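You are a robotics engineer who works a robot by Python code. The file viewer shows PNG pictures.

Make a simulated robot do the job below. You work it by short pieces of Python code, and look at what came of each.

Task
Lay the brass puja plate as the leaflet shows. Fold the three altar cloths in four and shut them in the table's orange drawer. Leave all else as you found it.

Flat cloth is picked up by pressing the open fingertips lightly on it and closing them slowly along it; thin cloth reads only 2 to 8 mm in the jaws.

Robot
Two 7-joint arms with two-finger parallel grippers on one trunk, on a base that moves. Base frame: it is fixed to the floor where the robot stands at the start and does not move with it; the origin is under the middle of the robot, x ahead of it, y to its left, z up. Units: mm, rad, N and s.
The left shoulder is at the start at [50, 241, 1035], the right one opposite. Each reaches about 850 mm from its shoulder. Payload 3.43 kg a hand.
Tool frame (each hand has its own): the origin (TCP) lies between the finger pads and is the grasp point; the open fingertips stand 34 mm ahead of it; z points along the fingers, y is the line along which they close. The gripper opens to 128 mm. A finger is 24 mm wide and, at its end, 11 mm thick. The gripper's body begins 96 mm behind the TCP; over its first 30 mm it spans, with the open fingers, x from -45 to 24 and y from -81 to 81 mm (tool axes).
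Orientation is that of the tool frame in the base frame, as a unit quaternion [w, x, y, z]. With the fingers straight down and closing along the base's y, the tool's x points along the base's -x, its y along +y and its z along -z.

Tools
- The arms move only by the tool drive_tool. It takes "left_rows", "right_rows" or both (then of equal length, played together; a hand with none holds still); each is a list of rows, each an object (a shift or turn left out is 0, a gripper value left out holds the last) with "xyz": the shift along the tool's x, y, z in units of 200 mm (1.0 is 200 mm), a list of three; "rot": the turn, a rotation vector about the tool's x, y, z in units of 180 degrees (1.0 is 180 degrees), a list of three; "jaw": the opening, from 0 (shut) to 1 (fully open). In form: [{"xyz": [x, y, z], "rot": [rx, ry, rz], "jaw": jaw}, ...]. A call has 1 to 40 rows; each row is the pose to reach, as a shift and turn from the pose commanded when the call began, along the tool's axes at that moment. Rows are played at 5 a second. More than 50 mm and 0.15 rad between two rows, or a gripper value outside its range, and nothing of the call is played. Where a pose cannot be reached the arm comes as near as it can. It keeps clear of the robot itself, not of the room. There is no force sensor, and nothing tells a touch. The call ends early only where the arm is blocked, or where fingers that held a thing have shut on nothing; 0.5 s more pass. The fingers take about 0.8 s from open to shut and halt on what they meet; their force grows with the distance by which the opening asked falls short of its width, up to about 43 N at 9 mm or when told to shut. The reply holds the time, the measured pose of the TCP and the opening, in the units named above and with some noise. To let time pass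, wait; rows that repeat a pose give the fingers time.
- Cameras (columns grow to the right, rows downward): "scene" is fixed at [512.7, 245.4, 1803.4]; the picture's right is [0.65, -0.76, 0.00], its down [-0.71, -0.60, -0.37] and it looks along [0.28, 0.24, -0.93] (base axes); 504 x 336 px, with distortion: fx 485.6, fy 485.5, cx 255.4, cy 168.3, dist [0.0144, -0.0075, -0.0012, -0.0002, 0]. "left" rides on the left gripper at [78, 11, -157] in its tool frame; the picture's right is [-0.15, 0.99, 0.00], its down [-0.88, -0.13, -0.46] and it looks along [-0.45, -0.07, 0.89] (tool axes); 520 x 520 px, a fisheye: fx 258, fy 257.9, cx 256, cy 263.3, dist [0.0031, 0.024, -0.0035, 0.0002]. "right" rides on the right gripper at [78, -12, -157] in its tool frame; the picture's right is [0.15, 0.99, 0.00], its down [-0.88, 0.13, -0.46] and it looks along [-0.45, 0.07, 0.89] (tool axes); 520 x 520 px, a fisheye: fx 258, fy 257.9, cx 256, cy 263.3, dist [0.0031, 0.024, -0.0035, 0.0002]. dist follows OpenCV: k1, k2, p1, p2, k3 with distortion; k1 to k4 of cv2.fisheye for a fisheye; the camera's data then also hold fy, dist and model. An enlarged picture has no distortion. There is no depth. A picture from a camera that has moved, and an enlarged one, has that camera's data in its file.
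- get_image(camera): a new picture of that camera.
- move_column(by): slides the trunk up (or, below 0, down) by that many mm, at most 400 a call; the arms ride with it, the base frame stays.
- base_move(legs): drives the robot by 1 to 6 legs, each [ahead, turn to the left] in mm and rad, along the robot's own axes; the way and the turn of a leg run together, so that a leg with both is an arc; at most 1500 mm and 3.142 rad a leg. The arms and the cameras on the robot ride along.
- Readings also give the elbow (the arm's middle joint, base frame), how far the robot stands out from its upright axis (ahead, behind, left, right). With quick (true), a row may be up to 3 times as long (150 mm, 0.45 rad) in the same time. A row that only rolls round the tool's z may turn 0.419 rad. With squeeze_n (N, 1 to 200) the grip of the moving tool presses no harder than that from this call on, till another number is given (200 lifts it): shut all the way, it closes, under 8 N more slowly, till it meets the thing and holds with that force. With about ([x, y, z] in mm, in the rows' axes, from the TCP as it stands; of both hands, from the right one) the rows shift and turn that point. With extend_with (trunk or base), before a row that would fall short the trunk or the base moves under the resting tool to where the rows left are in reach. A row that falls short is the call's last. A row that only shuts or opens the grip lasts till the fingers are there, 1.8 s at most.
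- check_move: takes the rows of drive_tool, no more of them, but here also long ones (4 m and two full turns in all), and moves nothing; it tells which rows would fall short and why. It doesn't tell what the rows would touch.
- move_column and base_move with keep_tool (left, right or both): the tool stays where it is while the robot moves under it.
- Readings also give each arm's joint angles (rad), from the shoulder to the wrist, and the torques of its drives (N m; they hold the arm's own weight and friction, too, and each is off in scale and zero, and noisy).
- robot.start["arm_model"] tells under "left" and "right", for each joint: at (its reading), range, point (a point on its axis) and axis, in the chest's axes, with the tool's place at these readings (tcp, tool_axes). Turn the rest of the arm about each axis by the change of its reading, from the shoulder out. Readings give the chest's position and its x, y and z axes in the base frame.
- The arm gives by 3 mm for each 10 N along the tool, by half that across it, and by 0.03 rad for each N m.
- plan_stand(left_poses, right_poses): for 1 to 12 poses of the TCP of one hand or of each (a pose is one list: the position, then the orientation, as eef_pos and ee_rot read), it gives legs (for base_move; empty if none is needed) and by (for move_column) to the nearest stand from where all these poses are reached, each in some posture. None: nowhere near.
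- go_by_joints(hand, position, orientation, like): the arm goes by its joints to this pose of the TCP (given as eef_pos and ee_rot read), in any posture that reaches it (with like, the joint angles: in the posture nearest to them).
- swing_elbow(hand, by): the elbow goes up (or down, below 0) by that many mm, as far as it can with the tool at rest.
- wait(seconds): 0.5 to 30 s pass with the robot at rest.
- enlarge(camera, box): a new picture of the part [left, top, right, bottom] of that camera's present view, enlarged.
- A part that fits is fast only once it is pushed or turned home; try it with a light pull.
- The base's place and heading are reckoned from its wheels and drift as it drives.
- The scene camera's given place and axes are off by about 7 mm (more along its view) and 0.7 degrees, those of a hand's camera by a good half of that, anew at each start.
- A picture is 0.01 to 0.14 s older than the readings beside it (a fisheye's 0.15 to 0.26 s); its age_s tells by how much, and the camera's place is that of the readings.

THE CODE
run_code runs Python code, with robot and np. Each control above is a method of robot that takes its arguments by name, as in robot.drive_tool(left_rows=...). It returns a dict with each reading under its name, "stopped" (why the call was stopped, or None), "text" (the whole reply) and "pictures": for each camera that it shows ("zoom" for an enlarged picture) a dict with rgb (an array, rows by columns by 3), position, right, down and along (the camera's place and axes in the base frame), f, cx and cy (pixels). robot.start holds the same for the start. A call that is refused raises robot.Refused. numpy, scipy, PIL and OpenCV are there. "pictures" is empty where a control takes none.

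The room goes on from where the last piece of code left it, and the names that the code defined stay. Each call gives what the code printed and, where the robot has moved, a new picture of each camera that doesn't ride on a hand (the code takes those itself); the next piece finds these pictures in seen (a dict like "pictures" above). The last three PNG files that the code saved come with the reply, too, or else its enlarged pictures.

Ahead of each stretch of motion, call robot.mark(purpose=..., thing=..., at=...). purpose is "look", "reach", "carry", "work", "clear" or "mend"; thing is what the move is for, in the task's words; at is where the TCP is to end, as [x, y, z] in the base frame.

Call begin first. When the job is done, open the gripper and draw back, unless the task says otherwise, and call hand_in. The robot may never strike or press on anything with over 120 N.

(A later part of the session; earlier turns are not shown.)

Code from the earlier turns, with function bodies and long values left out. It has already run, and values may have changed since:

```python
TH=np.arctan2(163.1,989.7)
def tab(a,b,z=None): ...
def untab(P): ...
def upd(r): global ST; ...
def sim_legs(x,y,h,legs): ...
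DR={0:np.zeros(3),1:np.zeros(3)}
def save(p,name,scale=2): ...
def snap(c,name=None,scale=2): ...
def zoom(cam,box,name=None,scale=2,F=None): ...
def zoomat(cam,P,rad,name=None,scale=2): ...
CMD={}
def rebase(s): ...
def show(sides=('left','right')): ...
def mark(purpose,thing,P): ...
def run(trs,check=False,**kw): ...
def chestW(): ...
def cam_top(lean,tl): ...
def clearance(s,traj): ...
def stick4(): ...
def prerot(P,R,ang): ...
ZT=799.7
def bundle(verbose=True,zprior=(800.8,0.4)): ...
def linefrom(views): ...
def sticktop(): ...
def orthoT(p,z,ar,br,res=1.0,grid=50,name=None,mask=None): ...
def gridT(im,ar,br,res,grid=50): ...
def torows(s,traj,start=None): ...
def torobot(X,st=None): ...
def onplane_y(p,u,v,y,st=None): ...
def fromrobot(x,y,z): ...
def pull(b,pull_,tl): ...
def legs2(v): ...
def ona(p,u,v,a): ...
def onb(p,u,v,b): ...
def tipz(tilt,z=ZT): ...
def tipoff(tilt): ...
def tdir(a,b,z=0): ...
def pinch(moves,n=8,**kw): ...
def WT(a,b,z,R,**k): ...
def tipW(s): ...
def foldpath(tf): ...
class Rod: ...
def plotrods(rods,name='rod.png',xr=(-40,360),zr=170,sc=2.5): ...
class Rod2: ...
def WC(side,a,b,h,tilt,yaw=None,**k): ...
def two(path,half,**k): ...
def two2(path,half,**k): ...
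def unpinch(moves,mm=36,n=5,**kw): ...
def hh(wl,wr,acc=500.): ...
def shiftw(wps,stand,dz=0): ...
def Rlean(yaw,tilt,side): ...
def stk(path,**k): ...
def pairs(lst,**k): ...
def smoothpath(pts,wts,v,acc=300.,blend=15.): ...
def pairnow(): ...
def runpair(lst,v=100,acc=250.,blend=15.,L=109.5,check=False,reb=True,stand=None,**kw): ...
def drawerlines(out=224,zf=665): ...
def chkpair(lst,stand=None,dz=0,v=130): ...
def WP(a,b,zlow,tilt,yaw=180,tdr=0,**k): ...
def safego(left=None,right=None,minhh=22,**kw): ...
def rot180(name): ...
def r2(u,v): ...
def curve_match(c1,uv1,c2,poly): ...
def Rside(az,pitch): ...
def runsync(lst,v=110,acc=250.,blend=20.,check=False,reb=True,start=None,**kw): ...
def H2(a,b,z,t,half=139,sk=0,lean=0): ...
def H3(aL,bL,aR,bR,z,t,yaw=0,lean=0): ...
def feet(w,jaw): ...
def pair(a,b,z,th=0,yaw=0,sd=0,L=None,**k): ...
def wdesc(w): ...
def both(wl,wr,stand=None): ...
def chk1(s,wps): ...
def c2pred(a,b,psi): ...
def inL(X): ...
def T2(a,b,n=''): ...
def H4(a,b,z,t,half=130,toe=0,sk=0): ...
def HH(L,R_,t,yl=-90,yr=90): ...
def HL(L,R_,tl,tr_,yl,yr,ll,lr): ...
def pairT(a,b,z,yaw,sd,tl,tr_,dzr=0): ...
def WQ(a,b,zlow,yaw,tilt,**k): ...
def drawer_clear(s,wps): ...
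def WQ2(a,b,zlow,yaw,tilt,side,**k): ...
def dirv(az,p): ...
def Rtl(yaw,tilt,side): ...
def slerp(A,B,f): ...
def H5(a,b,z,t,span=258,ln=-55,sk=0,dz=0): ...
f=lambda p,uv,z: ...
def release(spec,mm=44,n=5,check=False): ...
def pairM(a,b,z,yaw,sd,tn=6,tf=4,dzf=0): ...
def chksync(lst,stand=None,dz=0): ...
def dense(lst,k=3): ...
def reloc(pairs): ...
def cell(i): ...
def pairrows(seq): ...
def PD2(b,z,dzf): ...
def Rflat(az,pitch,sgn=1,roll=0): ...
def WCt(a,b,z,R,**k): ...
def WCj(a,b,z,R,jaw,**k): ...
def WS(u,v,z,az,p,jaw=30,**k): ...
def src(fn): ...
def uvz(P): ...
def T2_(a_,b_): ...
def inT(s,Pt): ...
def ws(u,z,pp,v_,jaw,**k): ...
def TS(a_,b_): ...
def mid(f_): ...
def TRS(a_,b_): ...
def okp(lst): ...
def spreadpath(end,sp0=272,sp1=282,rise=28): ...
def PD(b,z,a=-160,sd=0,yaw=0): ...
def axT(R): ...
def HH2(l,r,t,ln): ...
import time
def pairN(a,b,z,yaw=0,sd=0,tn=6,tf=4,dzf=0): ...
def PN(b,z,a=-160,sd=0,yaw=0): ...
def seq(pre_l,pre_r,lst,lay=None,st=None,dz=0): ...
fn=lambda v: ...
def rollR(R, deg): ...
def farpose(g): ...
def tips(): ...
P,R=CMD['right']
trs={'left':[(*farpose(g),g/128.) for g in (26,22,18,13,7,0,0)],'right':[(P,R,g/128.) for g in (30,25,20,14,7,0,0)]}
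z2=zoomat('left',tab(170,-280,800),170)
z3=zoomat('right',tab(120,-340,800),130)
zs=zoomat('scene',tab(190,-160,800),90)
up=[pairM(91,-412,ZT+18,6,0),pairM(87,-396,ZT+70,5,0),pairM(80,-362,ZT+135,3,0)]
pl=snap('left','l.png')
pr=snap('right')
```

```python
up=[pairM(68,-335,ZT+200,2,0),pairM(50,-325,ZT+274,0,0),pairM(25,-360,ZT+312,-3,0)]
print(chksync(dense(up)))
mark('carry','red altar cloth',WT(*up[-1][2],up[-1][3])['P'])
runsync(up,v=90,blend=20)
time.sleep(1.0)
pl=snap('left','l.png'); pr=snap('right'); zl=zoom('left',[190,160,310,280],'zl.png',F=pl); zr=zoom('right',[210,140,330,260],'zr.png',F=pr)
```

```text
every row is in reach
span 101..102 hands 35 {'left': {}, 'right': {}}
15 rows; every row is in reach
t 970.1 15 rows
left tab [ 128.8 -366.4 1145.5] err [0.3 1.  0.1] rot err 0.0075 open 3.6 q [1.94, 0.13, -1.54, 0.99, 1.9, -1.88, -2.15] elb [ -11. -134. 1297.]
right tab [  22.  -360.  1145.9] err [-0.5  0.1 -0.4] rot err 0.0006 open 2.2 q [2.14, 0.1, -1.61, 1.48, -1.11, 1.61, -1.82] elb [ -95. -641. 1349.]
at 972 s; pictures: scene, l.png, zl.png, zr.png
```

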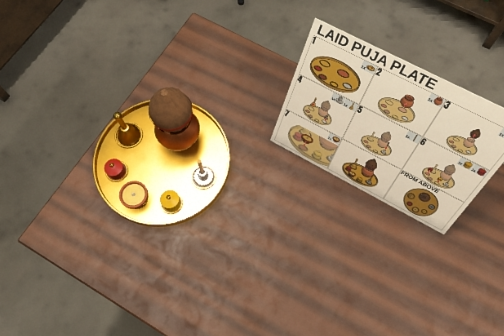

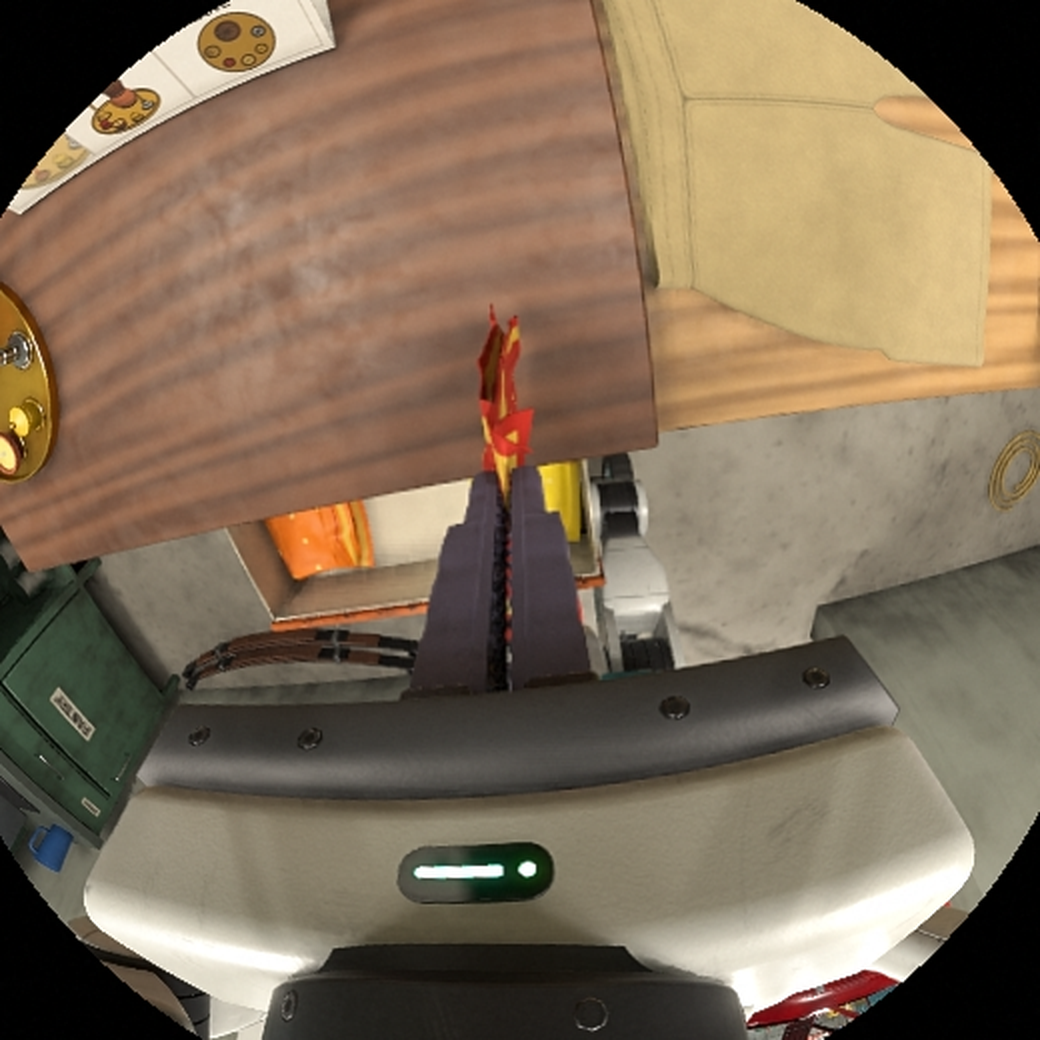

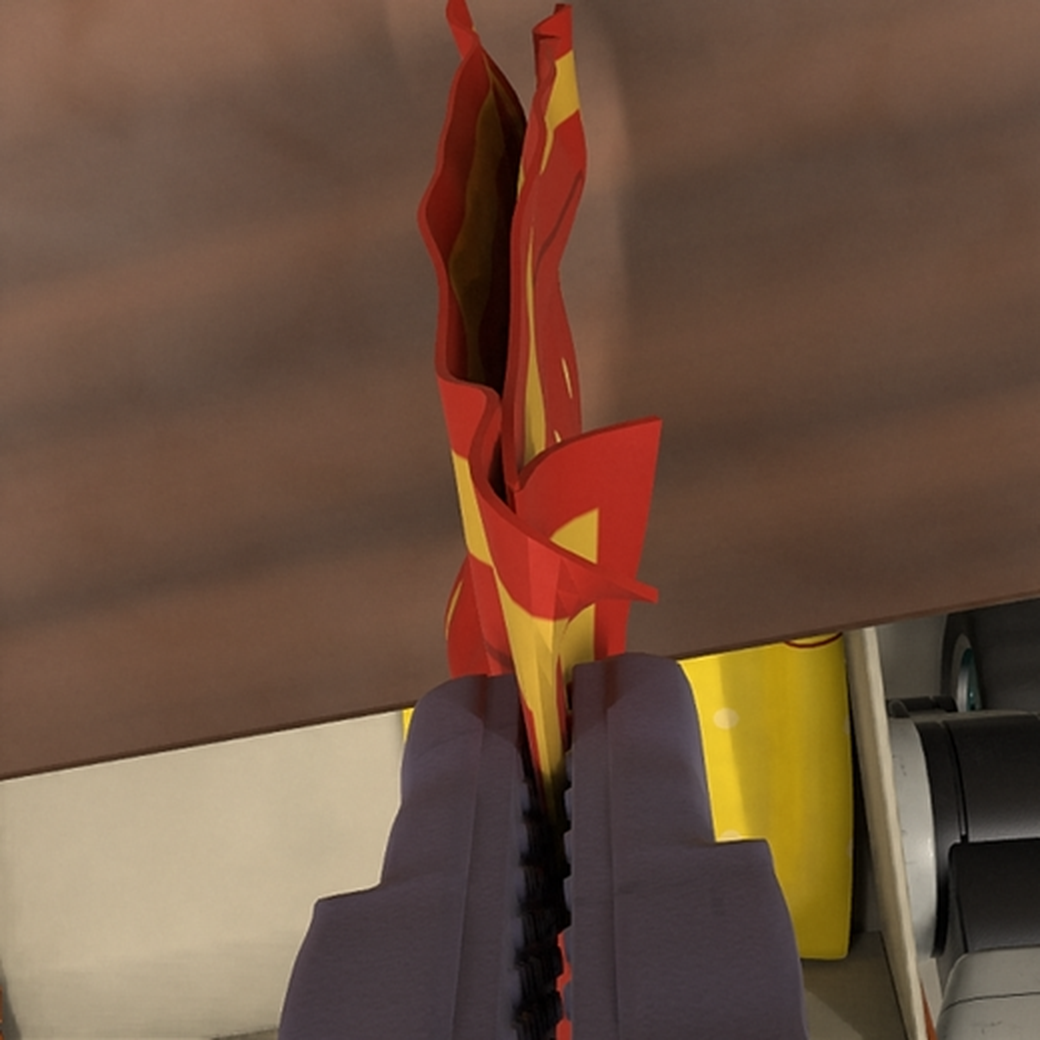

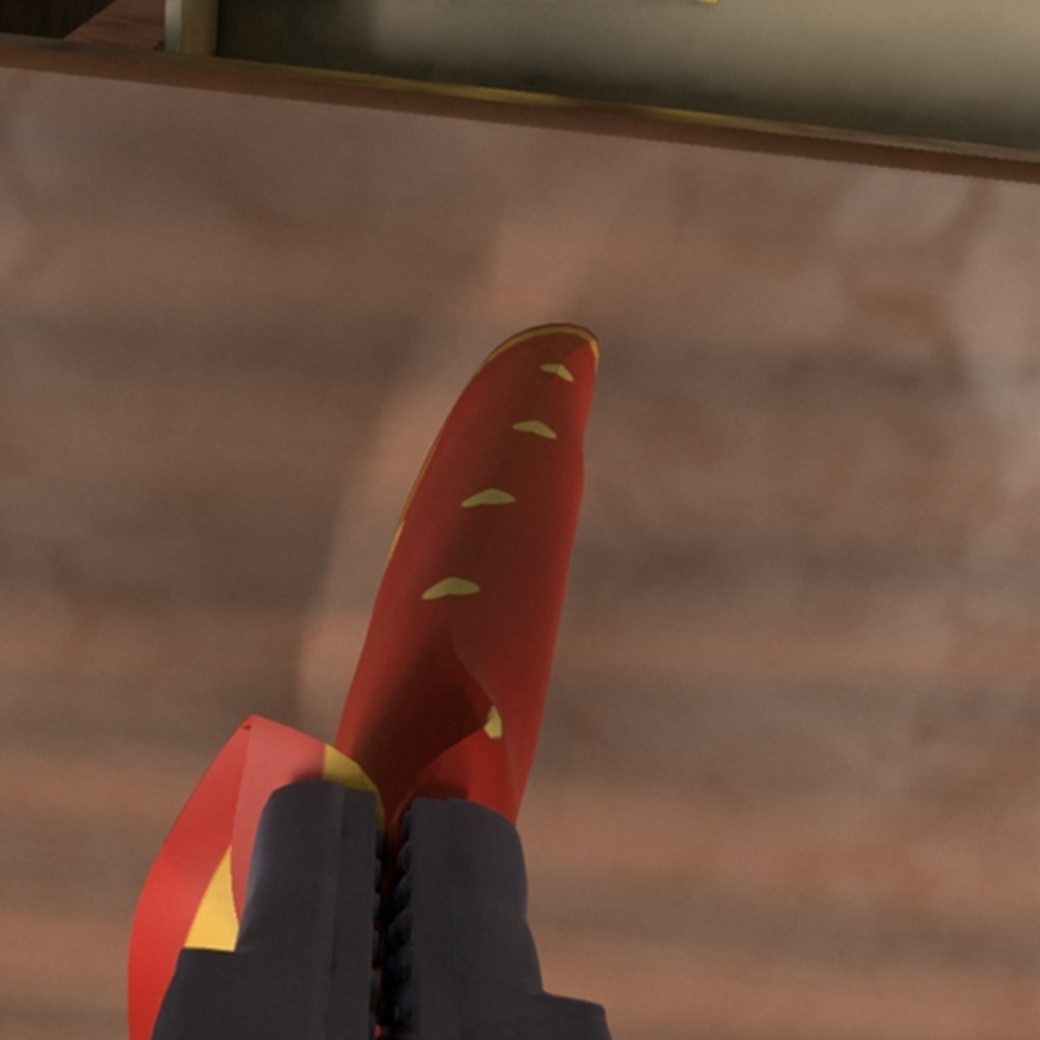

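```python
zl2=zoom('left',[200,135,300,235],'zl.png',F=pl)
for z in (846,852): print(f(zl,(455,0),z),f(zl,(565,5),z),f(zr,(575,325),z))
print([f(zr,uv,z).tolist() for uv,z in [((557,371),909),((534,428),956),((488,496),1003),((450,586),1050)]])
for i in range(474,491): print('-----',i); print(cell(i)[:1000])
```

```text
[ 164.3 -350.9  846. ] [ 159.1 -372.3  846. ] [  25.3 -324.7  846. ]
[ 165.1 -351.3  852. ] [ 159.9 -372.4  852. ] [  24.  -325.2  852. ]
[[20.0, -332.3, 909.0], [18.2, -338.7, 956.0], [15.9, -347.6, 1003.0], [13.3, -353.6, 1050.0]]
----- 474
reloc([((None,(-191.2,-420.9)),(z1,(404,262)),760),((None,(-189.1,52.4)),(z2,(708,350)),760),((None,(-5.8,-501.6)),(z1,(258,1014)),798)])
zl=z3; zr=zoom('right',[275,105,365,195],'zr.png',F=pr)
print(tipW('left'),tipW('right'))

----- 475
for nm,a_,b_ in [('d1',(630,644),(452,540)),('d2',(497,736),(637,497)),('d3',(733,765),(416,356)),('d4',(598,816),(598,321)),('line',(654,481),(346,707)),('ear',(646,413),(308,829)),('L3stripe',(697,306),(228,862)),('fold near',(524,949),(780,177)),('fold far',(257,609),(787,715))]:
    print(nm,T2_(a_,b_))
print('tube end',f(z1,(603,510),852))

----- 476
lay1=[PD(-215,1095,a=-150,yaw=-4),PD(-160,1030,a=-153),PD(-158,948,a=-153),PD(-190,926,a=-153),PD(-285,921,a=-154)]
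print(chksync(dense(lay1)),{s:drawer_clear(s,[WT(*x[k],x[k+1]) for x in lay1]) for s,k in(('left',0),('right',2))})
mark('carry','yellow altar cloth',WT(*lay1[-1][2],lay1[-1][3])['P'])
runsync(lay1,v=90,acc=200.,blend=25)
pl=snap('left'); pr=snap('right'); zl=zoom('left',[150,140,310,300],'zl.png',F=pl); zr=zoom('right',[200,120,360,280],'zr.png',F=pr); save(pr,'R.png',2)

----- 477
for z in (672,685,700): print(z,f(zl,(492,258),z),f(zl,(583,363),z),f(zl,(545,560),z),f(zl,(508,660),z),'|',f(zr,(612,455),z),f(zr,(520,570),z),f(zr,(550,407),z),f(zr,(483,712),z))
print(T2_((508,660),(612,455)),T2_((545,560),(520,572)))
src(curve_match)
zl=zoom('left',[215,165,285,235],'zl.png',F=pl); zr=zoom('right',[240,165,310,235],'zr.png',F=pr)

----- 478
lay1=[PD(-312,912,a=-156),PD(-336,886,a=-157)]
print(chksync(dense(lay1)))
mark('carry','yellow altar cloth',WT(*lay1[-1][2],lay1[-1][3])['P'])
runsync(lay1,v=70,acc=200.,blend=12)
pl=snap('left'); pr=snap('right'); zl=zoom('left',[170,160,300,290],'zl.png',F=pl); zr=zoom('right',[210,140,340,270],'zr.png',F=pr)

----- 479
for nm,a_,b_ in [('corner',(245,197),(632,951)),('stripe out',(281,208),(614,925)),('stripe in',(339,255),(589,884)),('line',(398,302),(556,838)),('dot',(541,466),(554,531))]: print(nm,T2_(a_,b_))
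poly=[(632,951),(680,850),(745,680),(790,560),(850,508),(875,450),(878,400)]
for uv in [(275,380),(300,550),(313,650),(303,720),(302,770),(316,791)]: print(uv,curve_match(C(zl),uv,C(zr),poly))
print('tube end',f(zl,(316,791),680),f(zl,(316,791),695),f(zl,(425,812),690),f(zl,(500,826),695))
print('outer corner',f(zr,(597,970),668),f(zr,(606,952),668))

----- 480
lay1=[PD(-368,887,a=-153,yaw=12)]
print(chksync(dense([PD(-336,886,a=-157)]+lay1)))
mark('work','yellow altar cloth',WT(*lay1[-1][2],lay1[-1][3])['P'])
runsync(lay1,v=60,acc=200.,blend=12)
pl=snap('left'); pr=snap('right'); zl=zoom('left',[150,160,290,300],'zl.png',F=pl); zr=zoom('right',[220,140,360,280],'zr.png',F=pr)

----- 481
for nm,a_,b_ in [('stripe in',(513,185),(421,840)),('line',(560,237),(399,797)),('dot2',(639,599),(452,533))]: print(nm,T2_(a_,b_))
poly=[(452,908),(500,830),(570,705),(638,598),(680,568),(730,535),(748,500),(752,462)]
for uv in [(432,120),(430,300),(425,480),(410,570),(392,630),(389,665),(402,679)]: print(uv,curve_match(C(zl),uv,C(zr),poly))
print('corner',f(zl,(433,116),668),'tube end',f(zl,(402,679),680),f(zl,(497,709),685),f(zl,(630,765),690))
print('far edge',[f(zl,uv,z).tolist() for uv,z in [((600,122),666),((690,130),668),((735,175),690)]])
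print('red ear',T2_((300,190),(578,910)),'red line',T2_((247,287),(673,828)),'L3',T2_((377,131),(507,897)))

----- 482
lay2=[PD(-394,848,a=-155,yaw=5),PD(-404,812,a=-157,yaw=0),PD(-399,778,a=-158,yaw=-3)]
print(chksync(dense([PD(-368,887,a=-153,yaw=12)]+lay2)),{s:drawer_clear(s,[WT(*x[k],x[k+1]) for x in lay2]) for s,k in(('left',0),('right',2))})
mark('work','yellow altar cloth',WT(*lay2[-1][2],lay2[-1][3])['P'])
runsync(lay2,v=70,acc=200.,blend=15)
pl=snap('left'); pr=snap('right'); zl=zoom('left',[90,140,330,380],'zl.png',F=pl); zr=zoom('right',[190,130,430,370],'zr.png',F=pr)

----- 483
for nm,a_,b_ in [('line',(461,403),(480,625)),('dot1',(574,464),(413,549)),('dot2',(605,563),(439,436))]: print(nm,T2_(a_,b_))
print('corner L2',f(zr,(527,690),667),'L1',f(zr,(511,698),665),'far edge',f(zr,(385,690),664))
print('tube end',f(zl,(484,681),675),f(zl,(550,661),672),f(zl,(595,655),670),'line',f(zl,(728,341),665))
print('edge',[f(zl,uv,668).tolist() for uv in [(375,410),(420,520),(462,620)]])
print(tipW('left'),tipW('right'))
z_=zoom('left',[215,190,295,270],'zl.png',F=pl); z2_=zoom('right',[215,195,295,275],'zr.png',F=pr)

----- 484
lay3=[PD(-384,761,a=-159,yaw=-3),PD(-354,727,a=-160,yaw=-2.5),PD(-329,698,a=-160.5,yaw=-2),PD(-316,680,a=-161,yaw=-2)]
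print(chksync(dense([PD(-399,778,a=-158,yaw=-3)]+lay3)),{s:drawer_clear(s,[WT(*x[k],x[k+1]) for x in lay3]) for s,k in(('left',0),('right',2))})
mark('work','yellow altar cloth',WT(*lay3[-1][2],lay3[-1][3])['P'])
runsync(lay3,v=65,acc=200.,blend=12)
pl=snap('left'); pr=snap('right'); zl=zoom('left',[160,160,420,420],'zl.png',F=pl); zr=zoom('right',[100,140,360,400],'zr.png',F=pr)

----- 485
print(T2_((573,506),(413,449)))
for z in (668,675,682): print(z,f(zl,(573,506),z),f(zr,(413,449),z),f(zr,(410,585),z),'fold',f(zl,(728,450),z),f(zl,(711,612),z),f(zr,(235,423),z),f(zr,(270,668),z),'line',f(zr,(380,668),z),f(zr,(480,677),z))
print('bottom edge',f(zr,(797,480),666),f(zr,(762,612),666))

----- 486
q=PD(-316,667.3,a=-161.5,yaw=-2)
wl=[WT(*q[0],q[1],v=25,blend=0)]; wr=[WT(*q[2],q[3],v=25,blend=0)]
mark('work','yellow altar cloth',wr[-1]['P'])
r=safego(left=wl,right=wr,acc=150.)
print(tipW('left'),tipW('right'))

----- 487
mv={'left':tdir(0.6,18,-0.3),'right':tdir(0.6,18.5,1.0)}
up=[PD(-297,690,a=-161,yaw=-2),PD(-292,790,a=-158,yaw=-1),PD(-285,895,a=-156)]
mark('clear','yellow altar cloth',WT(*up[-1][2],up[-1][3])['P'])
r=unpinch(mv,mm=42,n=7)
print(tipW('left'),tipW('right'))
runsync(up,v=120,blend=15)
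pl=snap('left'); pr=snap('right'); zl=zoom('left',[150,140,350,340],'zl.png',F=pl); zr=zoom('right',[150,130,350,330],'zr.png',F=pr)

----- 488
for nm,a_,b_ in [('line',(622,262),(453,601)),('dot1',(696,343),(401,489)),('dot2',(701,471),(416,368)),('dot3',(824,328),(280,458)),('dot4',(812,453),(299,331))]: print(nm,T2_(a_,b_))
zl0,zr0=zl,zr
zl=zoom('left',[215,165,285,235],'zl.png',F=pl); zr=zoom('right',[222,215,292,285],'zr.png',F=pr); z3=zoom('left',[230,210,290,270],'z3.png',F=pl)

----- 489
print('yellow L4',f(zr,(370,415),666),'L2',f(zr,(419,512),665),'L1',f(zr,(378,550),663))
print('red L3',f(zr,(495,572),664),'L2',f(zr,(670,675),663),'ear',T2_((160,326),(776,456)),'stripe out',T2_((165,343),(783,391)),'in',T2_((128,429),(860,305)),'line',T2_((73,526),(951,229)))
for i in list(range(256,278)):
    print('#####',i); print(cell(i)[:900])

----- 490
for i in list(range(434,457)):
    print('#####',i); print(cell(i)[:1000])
at 972 s; pictures: zl.png
```

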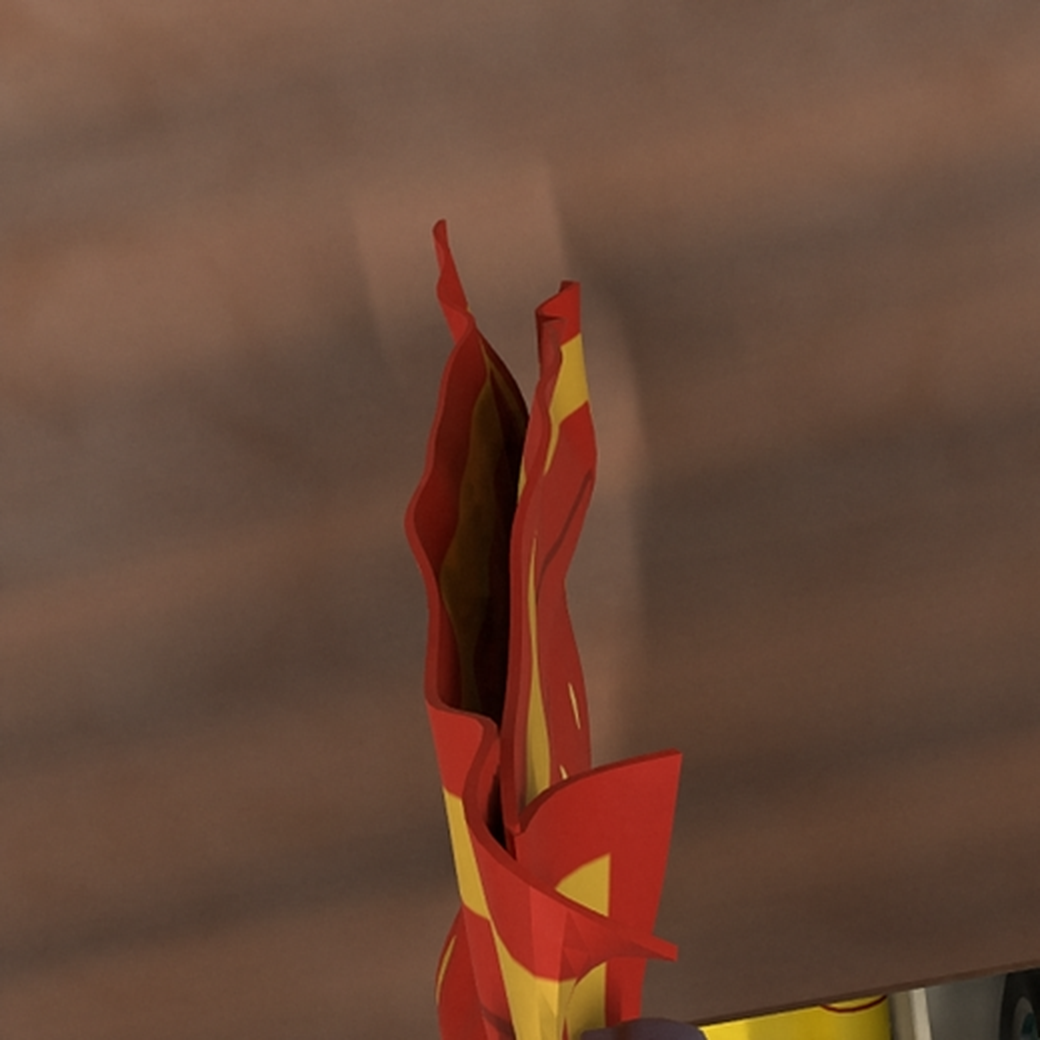

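```python
c0,h0=chestW(); ct=untab(c0); legs=[[-99,0.35]]
s_=sim_legs(ct[0],ct[1],h0-TH,legs); st=(s_[0],s_[1],np.degrees(s_[2])); print(st)
layM=[pairM(-105,-240,1110,10,0),PD(-320,1095,a=-150,yaw=4),PD(-368,1030,a=-153),PD(-370,942,a=-153),PD(-340,920,a=-153),PD(-248,915,a=-154),PD(-197,880,a=-157),PD(-165,881,a=-153,yaw=-12),PD(-139,842,a=-155,yaw=-5),PD(-129,806,a=-157),PD(-134,772,a=-158,yaw=3),PD(-179,721),PD(-217,668),PD(-240,668),PD(-245,880)]
for d in (0,-2,2): print(chksync(dense(layM,2),(st[0],st[1],st[2]+d))[:150])
```

```text
(np.float64(-485.7737810607891), np.float64(-359.26893561926784), np.float64(13.501125288669362))
every row is in reach
every row is in reach
every row is in reach
at 972 s; pictures: scene
```

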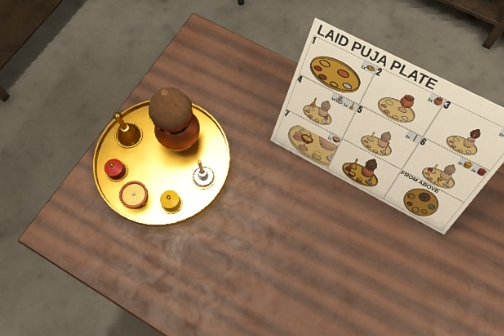

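```python
mark('carry','red altar cloth',WT(*pairM(-95,-222,1112,17,0)[2],pairM(-95,-222,1112,17,0)[3])['P'])
r=upd(robot.base_move(legs=legs)); print(r['stopped'])
STAND=17; DR[17]=DR[16].copy(); rebase('left'); rebase('right'); c1,h1=chestW(); print(untab(c1),np.degrees(h1-TH)); show()
print(tipW('left'),tipW('right'))
time.sleep(0.8)
pl=snap('left'); pr=snap('right','R.png')
z1=zoomat('right',tab(-100,-440,770),130,'z1.png'); z2=zoomat('right',tab(-130,0,740),130,'z2.png')
```

```text
None
[-485.35392501 -359.86900707 1182.8       ] 13.505746106610724
left tab [   4.  -195.  1144.9] err [0. 0. 0.] rot err 0.0 open 3.6 q [1.94, 0.13, -1.54, 0.99, 1.9, -1.88, -2.15] elb [-207.  -29. 1296.]
right tab [ -98.1 -225.1 1145.5] err [0. 0. 0.] rot err 0.0 open 2.2 q [2.13, 0.1, -1.61, 1.47, -1.11, 1.62, -1.82] elb [-112. -533. 1348.]
[   1.67296611 -195.59522242 1110.98567175] [ -94.95236949 -224.10569756 1111.6599063 ]
at 976 s; pictures: scene, R.png, z1.png, z2.png
```

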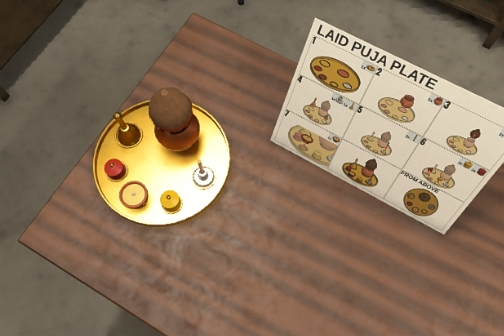

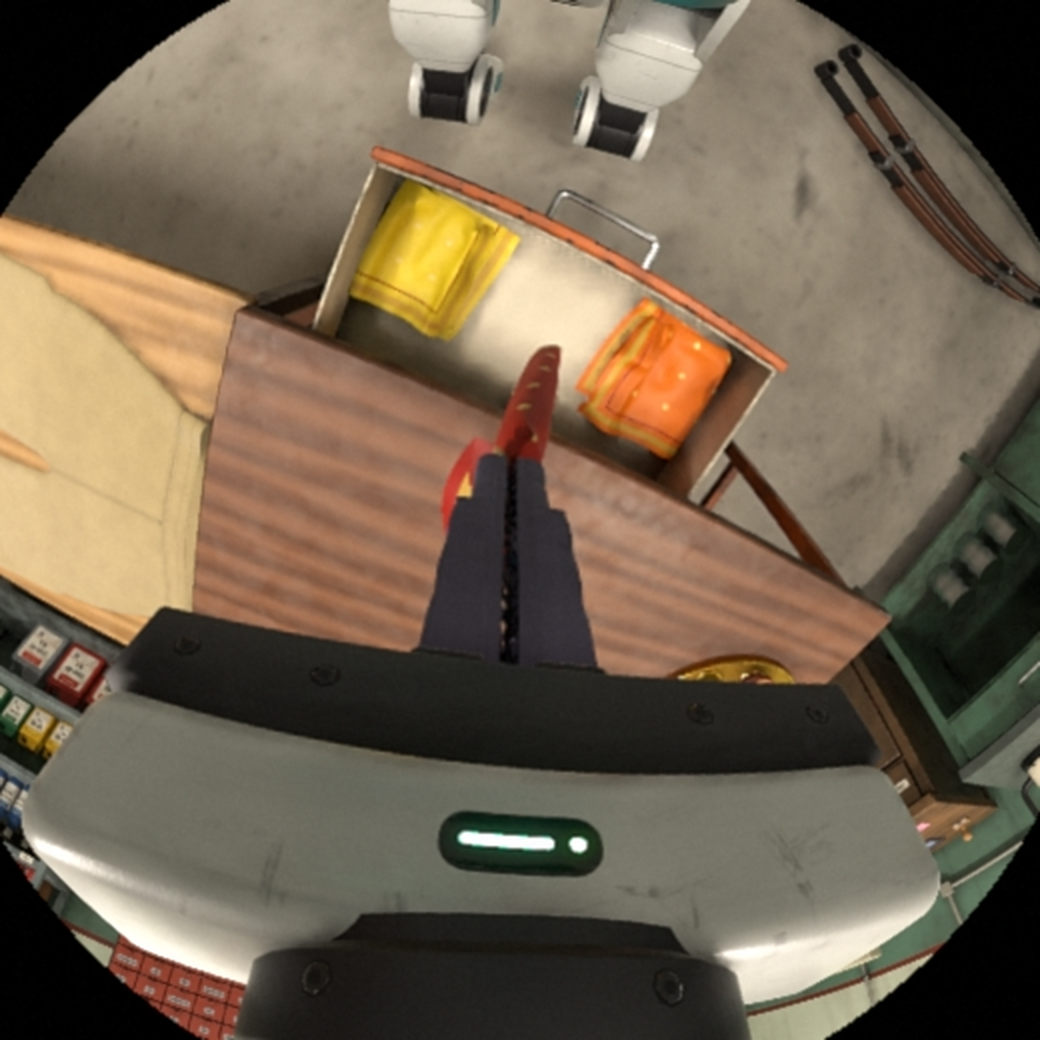

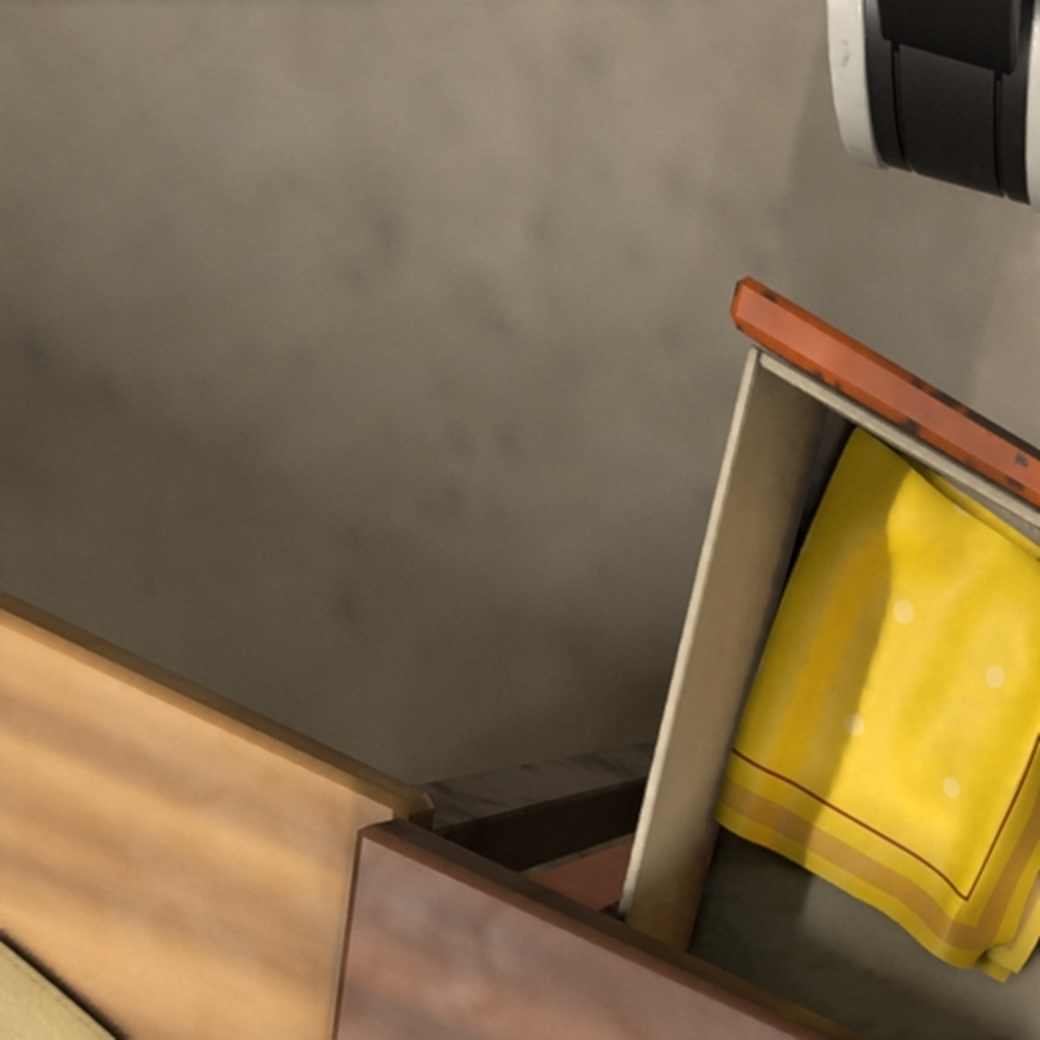

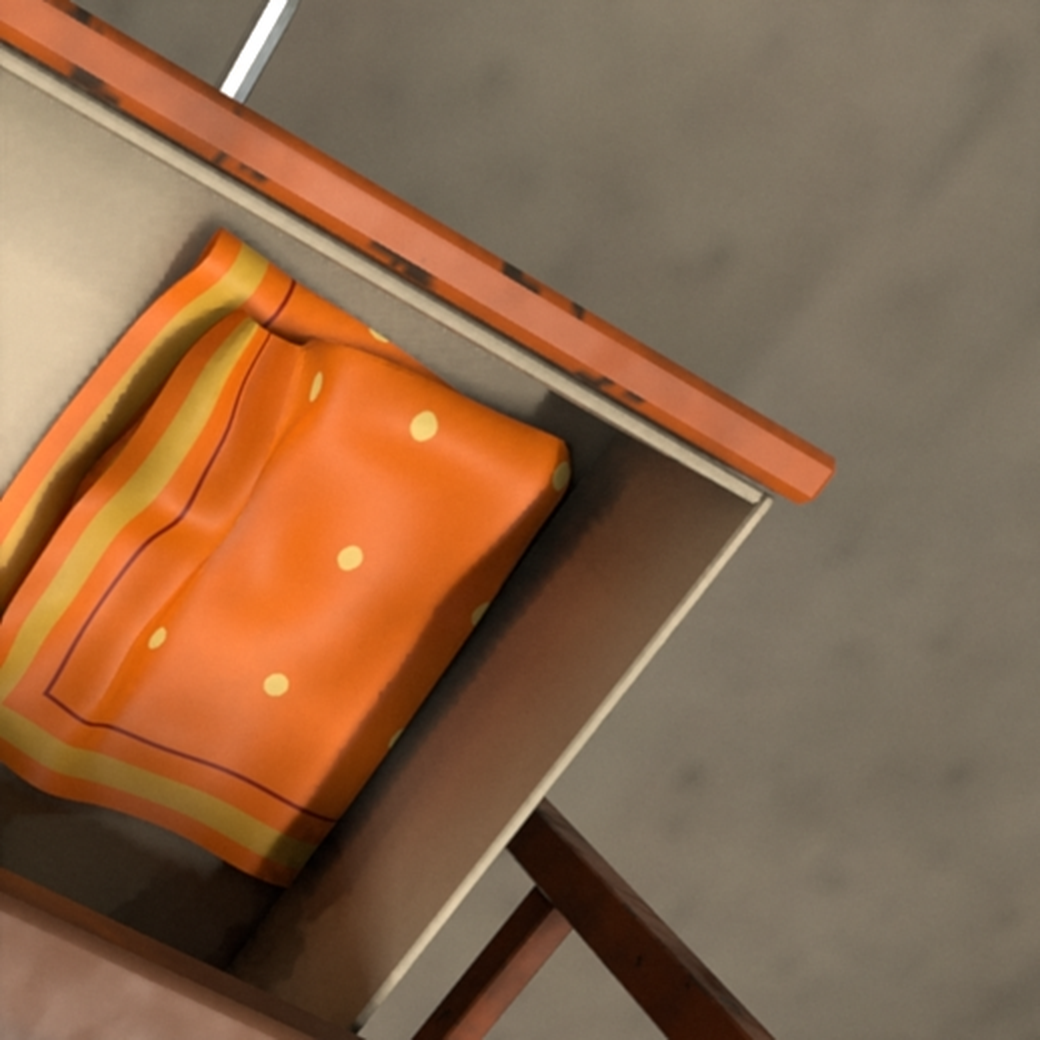

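```python
reloc([((None,(-191.2,-420.9)),(z1,(757,364)),760),((None,(-189.1,52.4)),(z2,(757,503)),760),((None,(-5.8,-501.6)),(z1,(360,833)),798)])
print(tipW('left'),tipW('right'))
z3=zoomat('right',tab(-100,-190,665),270); 
a=orthoT(z3,667,(-200,0),(-430,60),0.5,20,'a.png')
refY=z3
```

```text
before [-1.2  0.  -0.   1.5 -2.3 -1.2]
after [ 0.6 -0.3 -0.4  0.8 -0.2 -0.6] DR [-1.09850389e+01  7.15012837e-02  3.59134068e-03] change [-0.78473689  0.19857967  0.00464117]
[-483.9 -361.8 1182.8] 13.771665816786863
[   2.38189883 -195.28655284 1110.98567175] [ -94.11007449 -224.24517434 1111.6599063 ]
at 976 s; pictures: a.png
```

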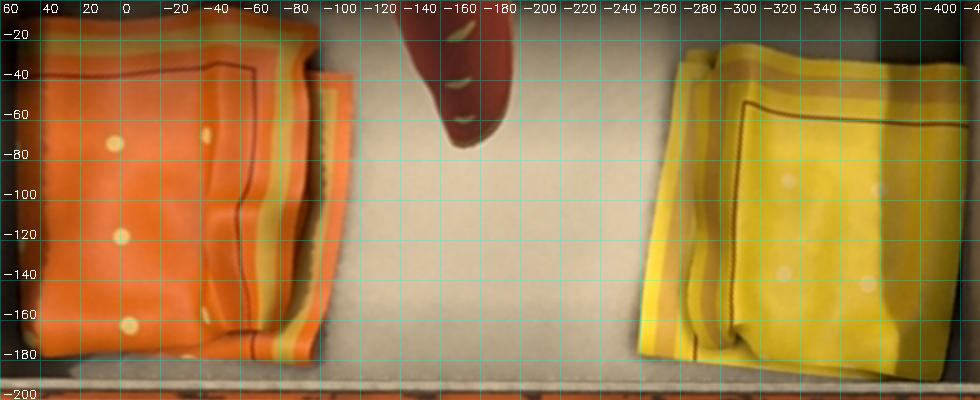

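```python
lay1=[PD(-310,1100,a=-156,yaw=2),PD(-364,1045,a=-165,yaw=-3),PD(-368,945,a=-165,yaw=-4),PD(-338,921,a=-163,yaw=-4),PD(-245,914,a=-161,yaw=-6)]
print(chksync(dense(lay1)),{s:drawer_clear(s,[WT(*x[k],x[k+1]) for x in lay1]) for s,k in(('left',0),('right',2))})
mark('carry','red altar cloth',WT(*lay1[-1][2],lay1[-1][3])['P'])
runsync(lay1,v=90,acc=200.,blend=25)
pl=snap('left'); pr=snap('right'); zl=zoom('left',[200,130,360,290],'zl.png',F=pl); zr=zoom('right',[160,120,320,280],'zr.png',F=pr); save(pr,'R.png',2)
```

```text
every row is in reach {'left': {'top': (119.8, 12), 'front': (188.7, 12), 'lwall': (334.2, 12), 'rwall': (172.4, 9)}, 'right': {'top': (182.4, 11), 'front': (148.0, 11), 'lwall': (323.9, 11), 'rwall': (176.7, 8)}}
span 100..102 hands 32 {'left': {}, 'right': {}}
29 rows; every row is in reach
t 982.3 29 rows
left tab [ -56.7 -255.8  947.7] err [ 0.7 -0.1  0.1] rot err 0.0084 open 3.6 q [1.66, 0.17, -1.69, 1.45, 1.76, -1.54, -2.21] elb [-191.  -12. 1208.]
right tab [-162.5 -244.2  948. ] err [-0.2 -0.6 -0. ] rot err 0.0056 open 2.2 q [1.89, 0.07, -1.85, 1.85, -1.36, 1.27, -1.09] elb [ -80. -517. 1275.]
at 983 s; pictures: scene, zl.png, zr.png, R.png
```

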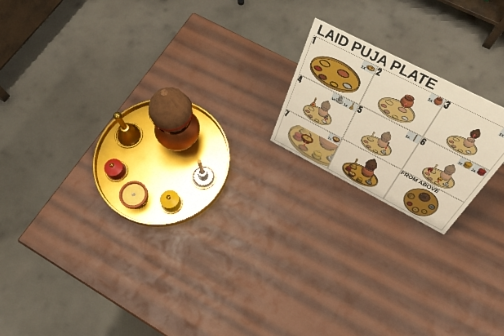

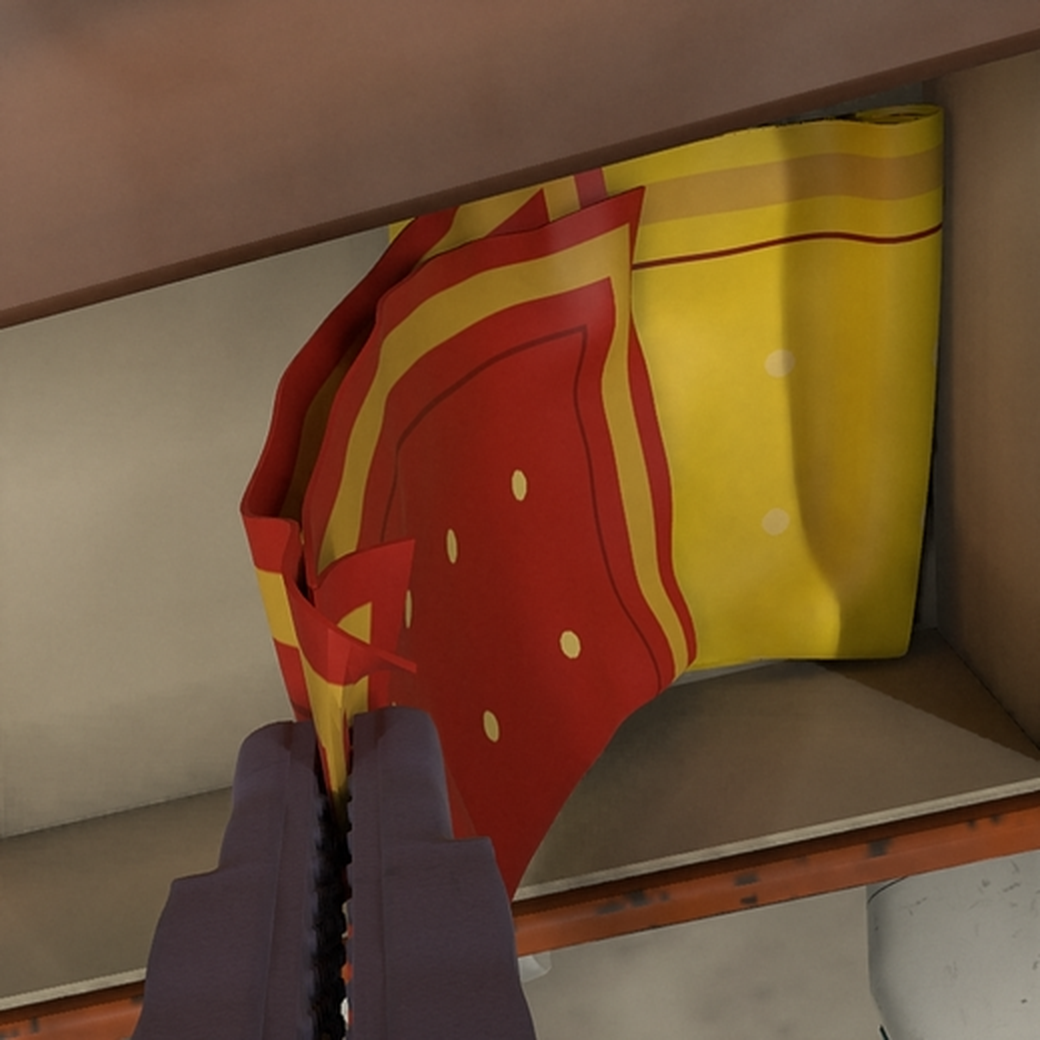

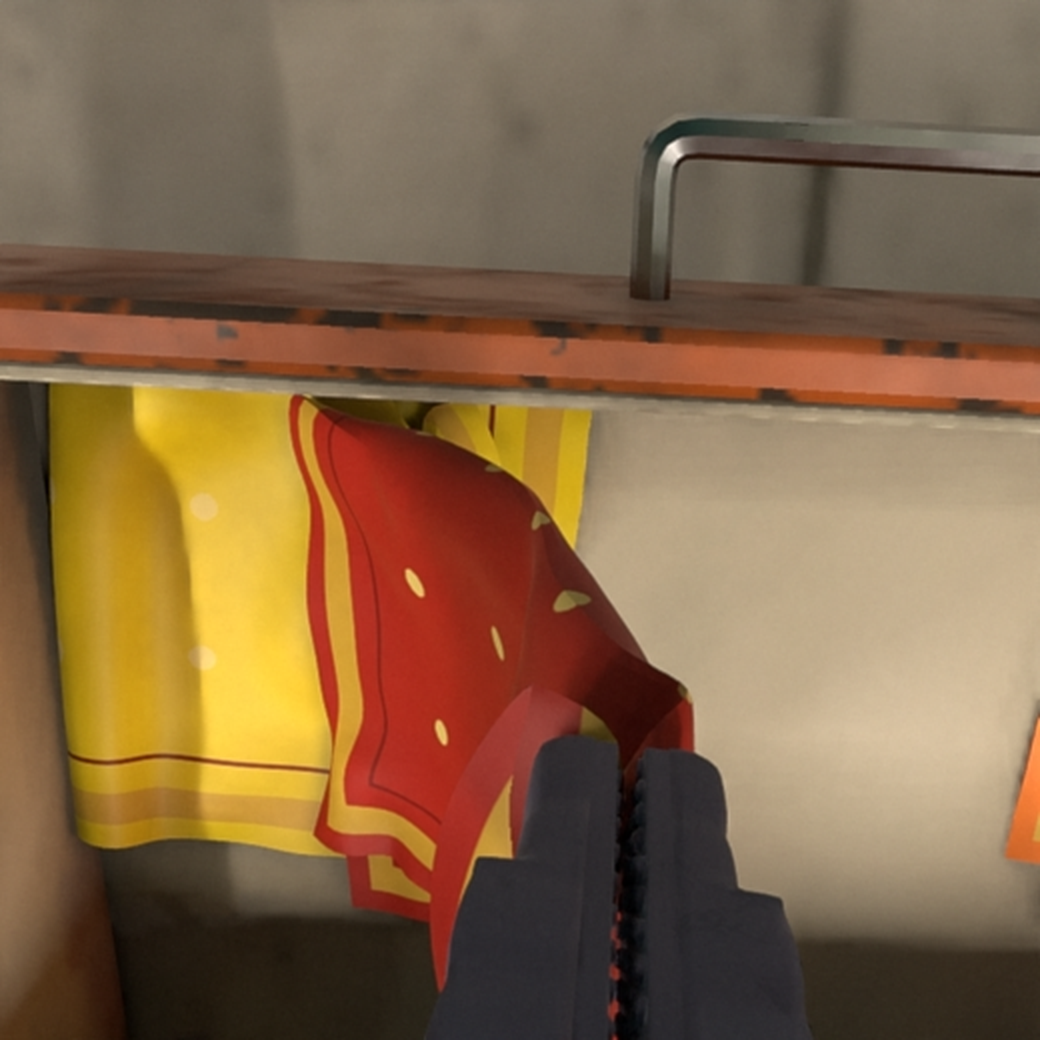

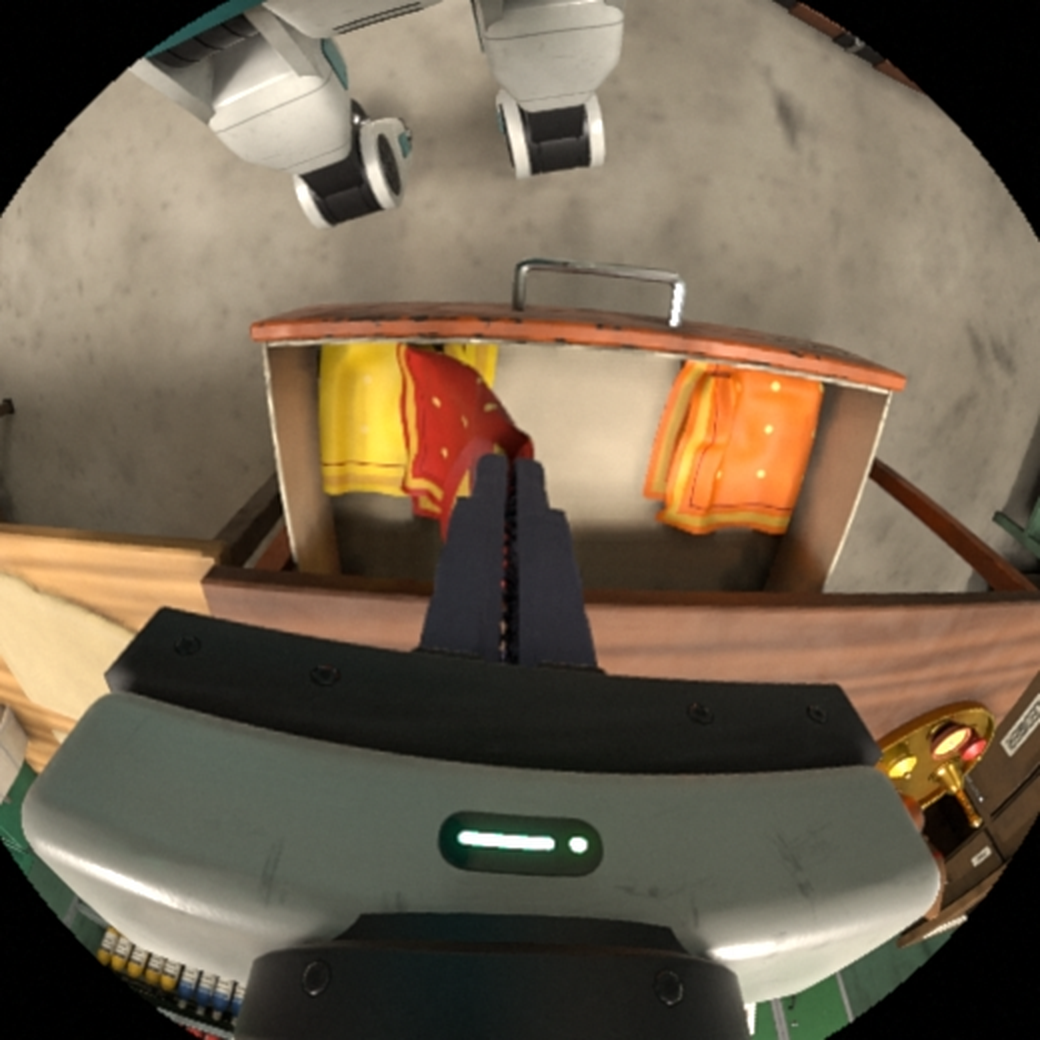

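```python
for nm,a_,b_ in [('L2 corner',(645,186),(315,833)),('stripe in',(610,278),(345,803)),('line',(584,327),(371,783)),('dot1',(519,485),(441,732)),('dot2',(570,644),(415,582)),('dot3',(491,726),(497,643)),('tube',(696,655),(294,400)),('ydot1',(779,363),(203,657)),('ydot2',(776,521),(204,507))]: print(nm,T2_(a_,b_))
for z in (664,672): print('L1',f(zr,(353,906),z))
```

```text
L2 corner (array([ -38.2, -345.7,  672. ]), 0.1)
stripe in (array([ -55.7, -332. ,  685.2]), 0.5)
line (array([ -65. , -322.6,  689.9]), 0.4)
dot1 (array([ -93.6, -296.8,  716.2]), 0.5)
dot2 (array([-138.5, -301.8,  723.3]), 0.5)
dot3 (array([-136.3, -276.1,  763.7]), 0.6)
tube (array([-174.9, -341.9,  676.2]), 0.1)
ydot1 (array([ -95. , -377.9,  666.3]), 0.4)
ydot2 (array([-141.7, -372.7,  666.7]), 0.3)
L1 [  -6.9 -336.4  664. ]
L1 [ -11.3 -334.8  672. ]
at 983 s; pictures: none, as the robot has not moved
```

```python
lay1=[PD(-205,913,a=-157,yaw=-7),PD(-172,900,a=-155,yaw=-9)]
print(chksync(dense([PD(-245,914,a=-161,yaw=-6)]+lay1)))
mark('carry','red altar cloth',WT(*lay1[-1][2],lay1[-1][3])['P'])
runsync(lay1,v=60,acc=200.,blend=12)
pl=snap('left'); pr=snap('right'); zl=zoom('left',[220,130,380,290],'zl.png',F=pl); zr=zoom('right',[140,130,300,290],'zr.png',F=pr)
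```

```text
every row is in reach
span 101..102 hands 31 {'left': {}, 'right': {}}
9 rows; every row is in reach
t 984.9 9 rows
left tab [ -50.  -188.5  933.6] err [-0.7 -0.1  0.2] rot err 0.0015 open 3.6 q [1.66, 0.32, -1.72, 1.5, 1.74, -1.53, -2.38] elb [-211.   32. 1202.]
right tab [-156.1 -172.2  934.3] err [-0.7  0.4 -0.3] rot err 0.0101 open 2.2 q [1.83, -0.14, -1.85, 1.56, -1.35, 1.3, -1.11] elb [ -97. -454. 1253.]
at 986 s; pictures: scene, zl.png, zr.png
```

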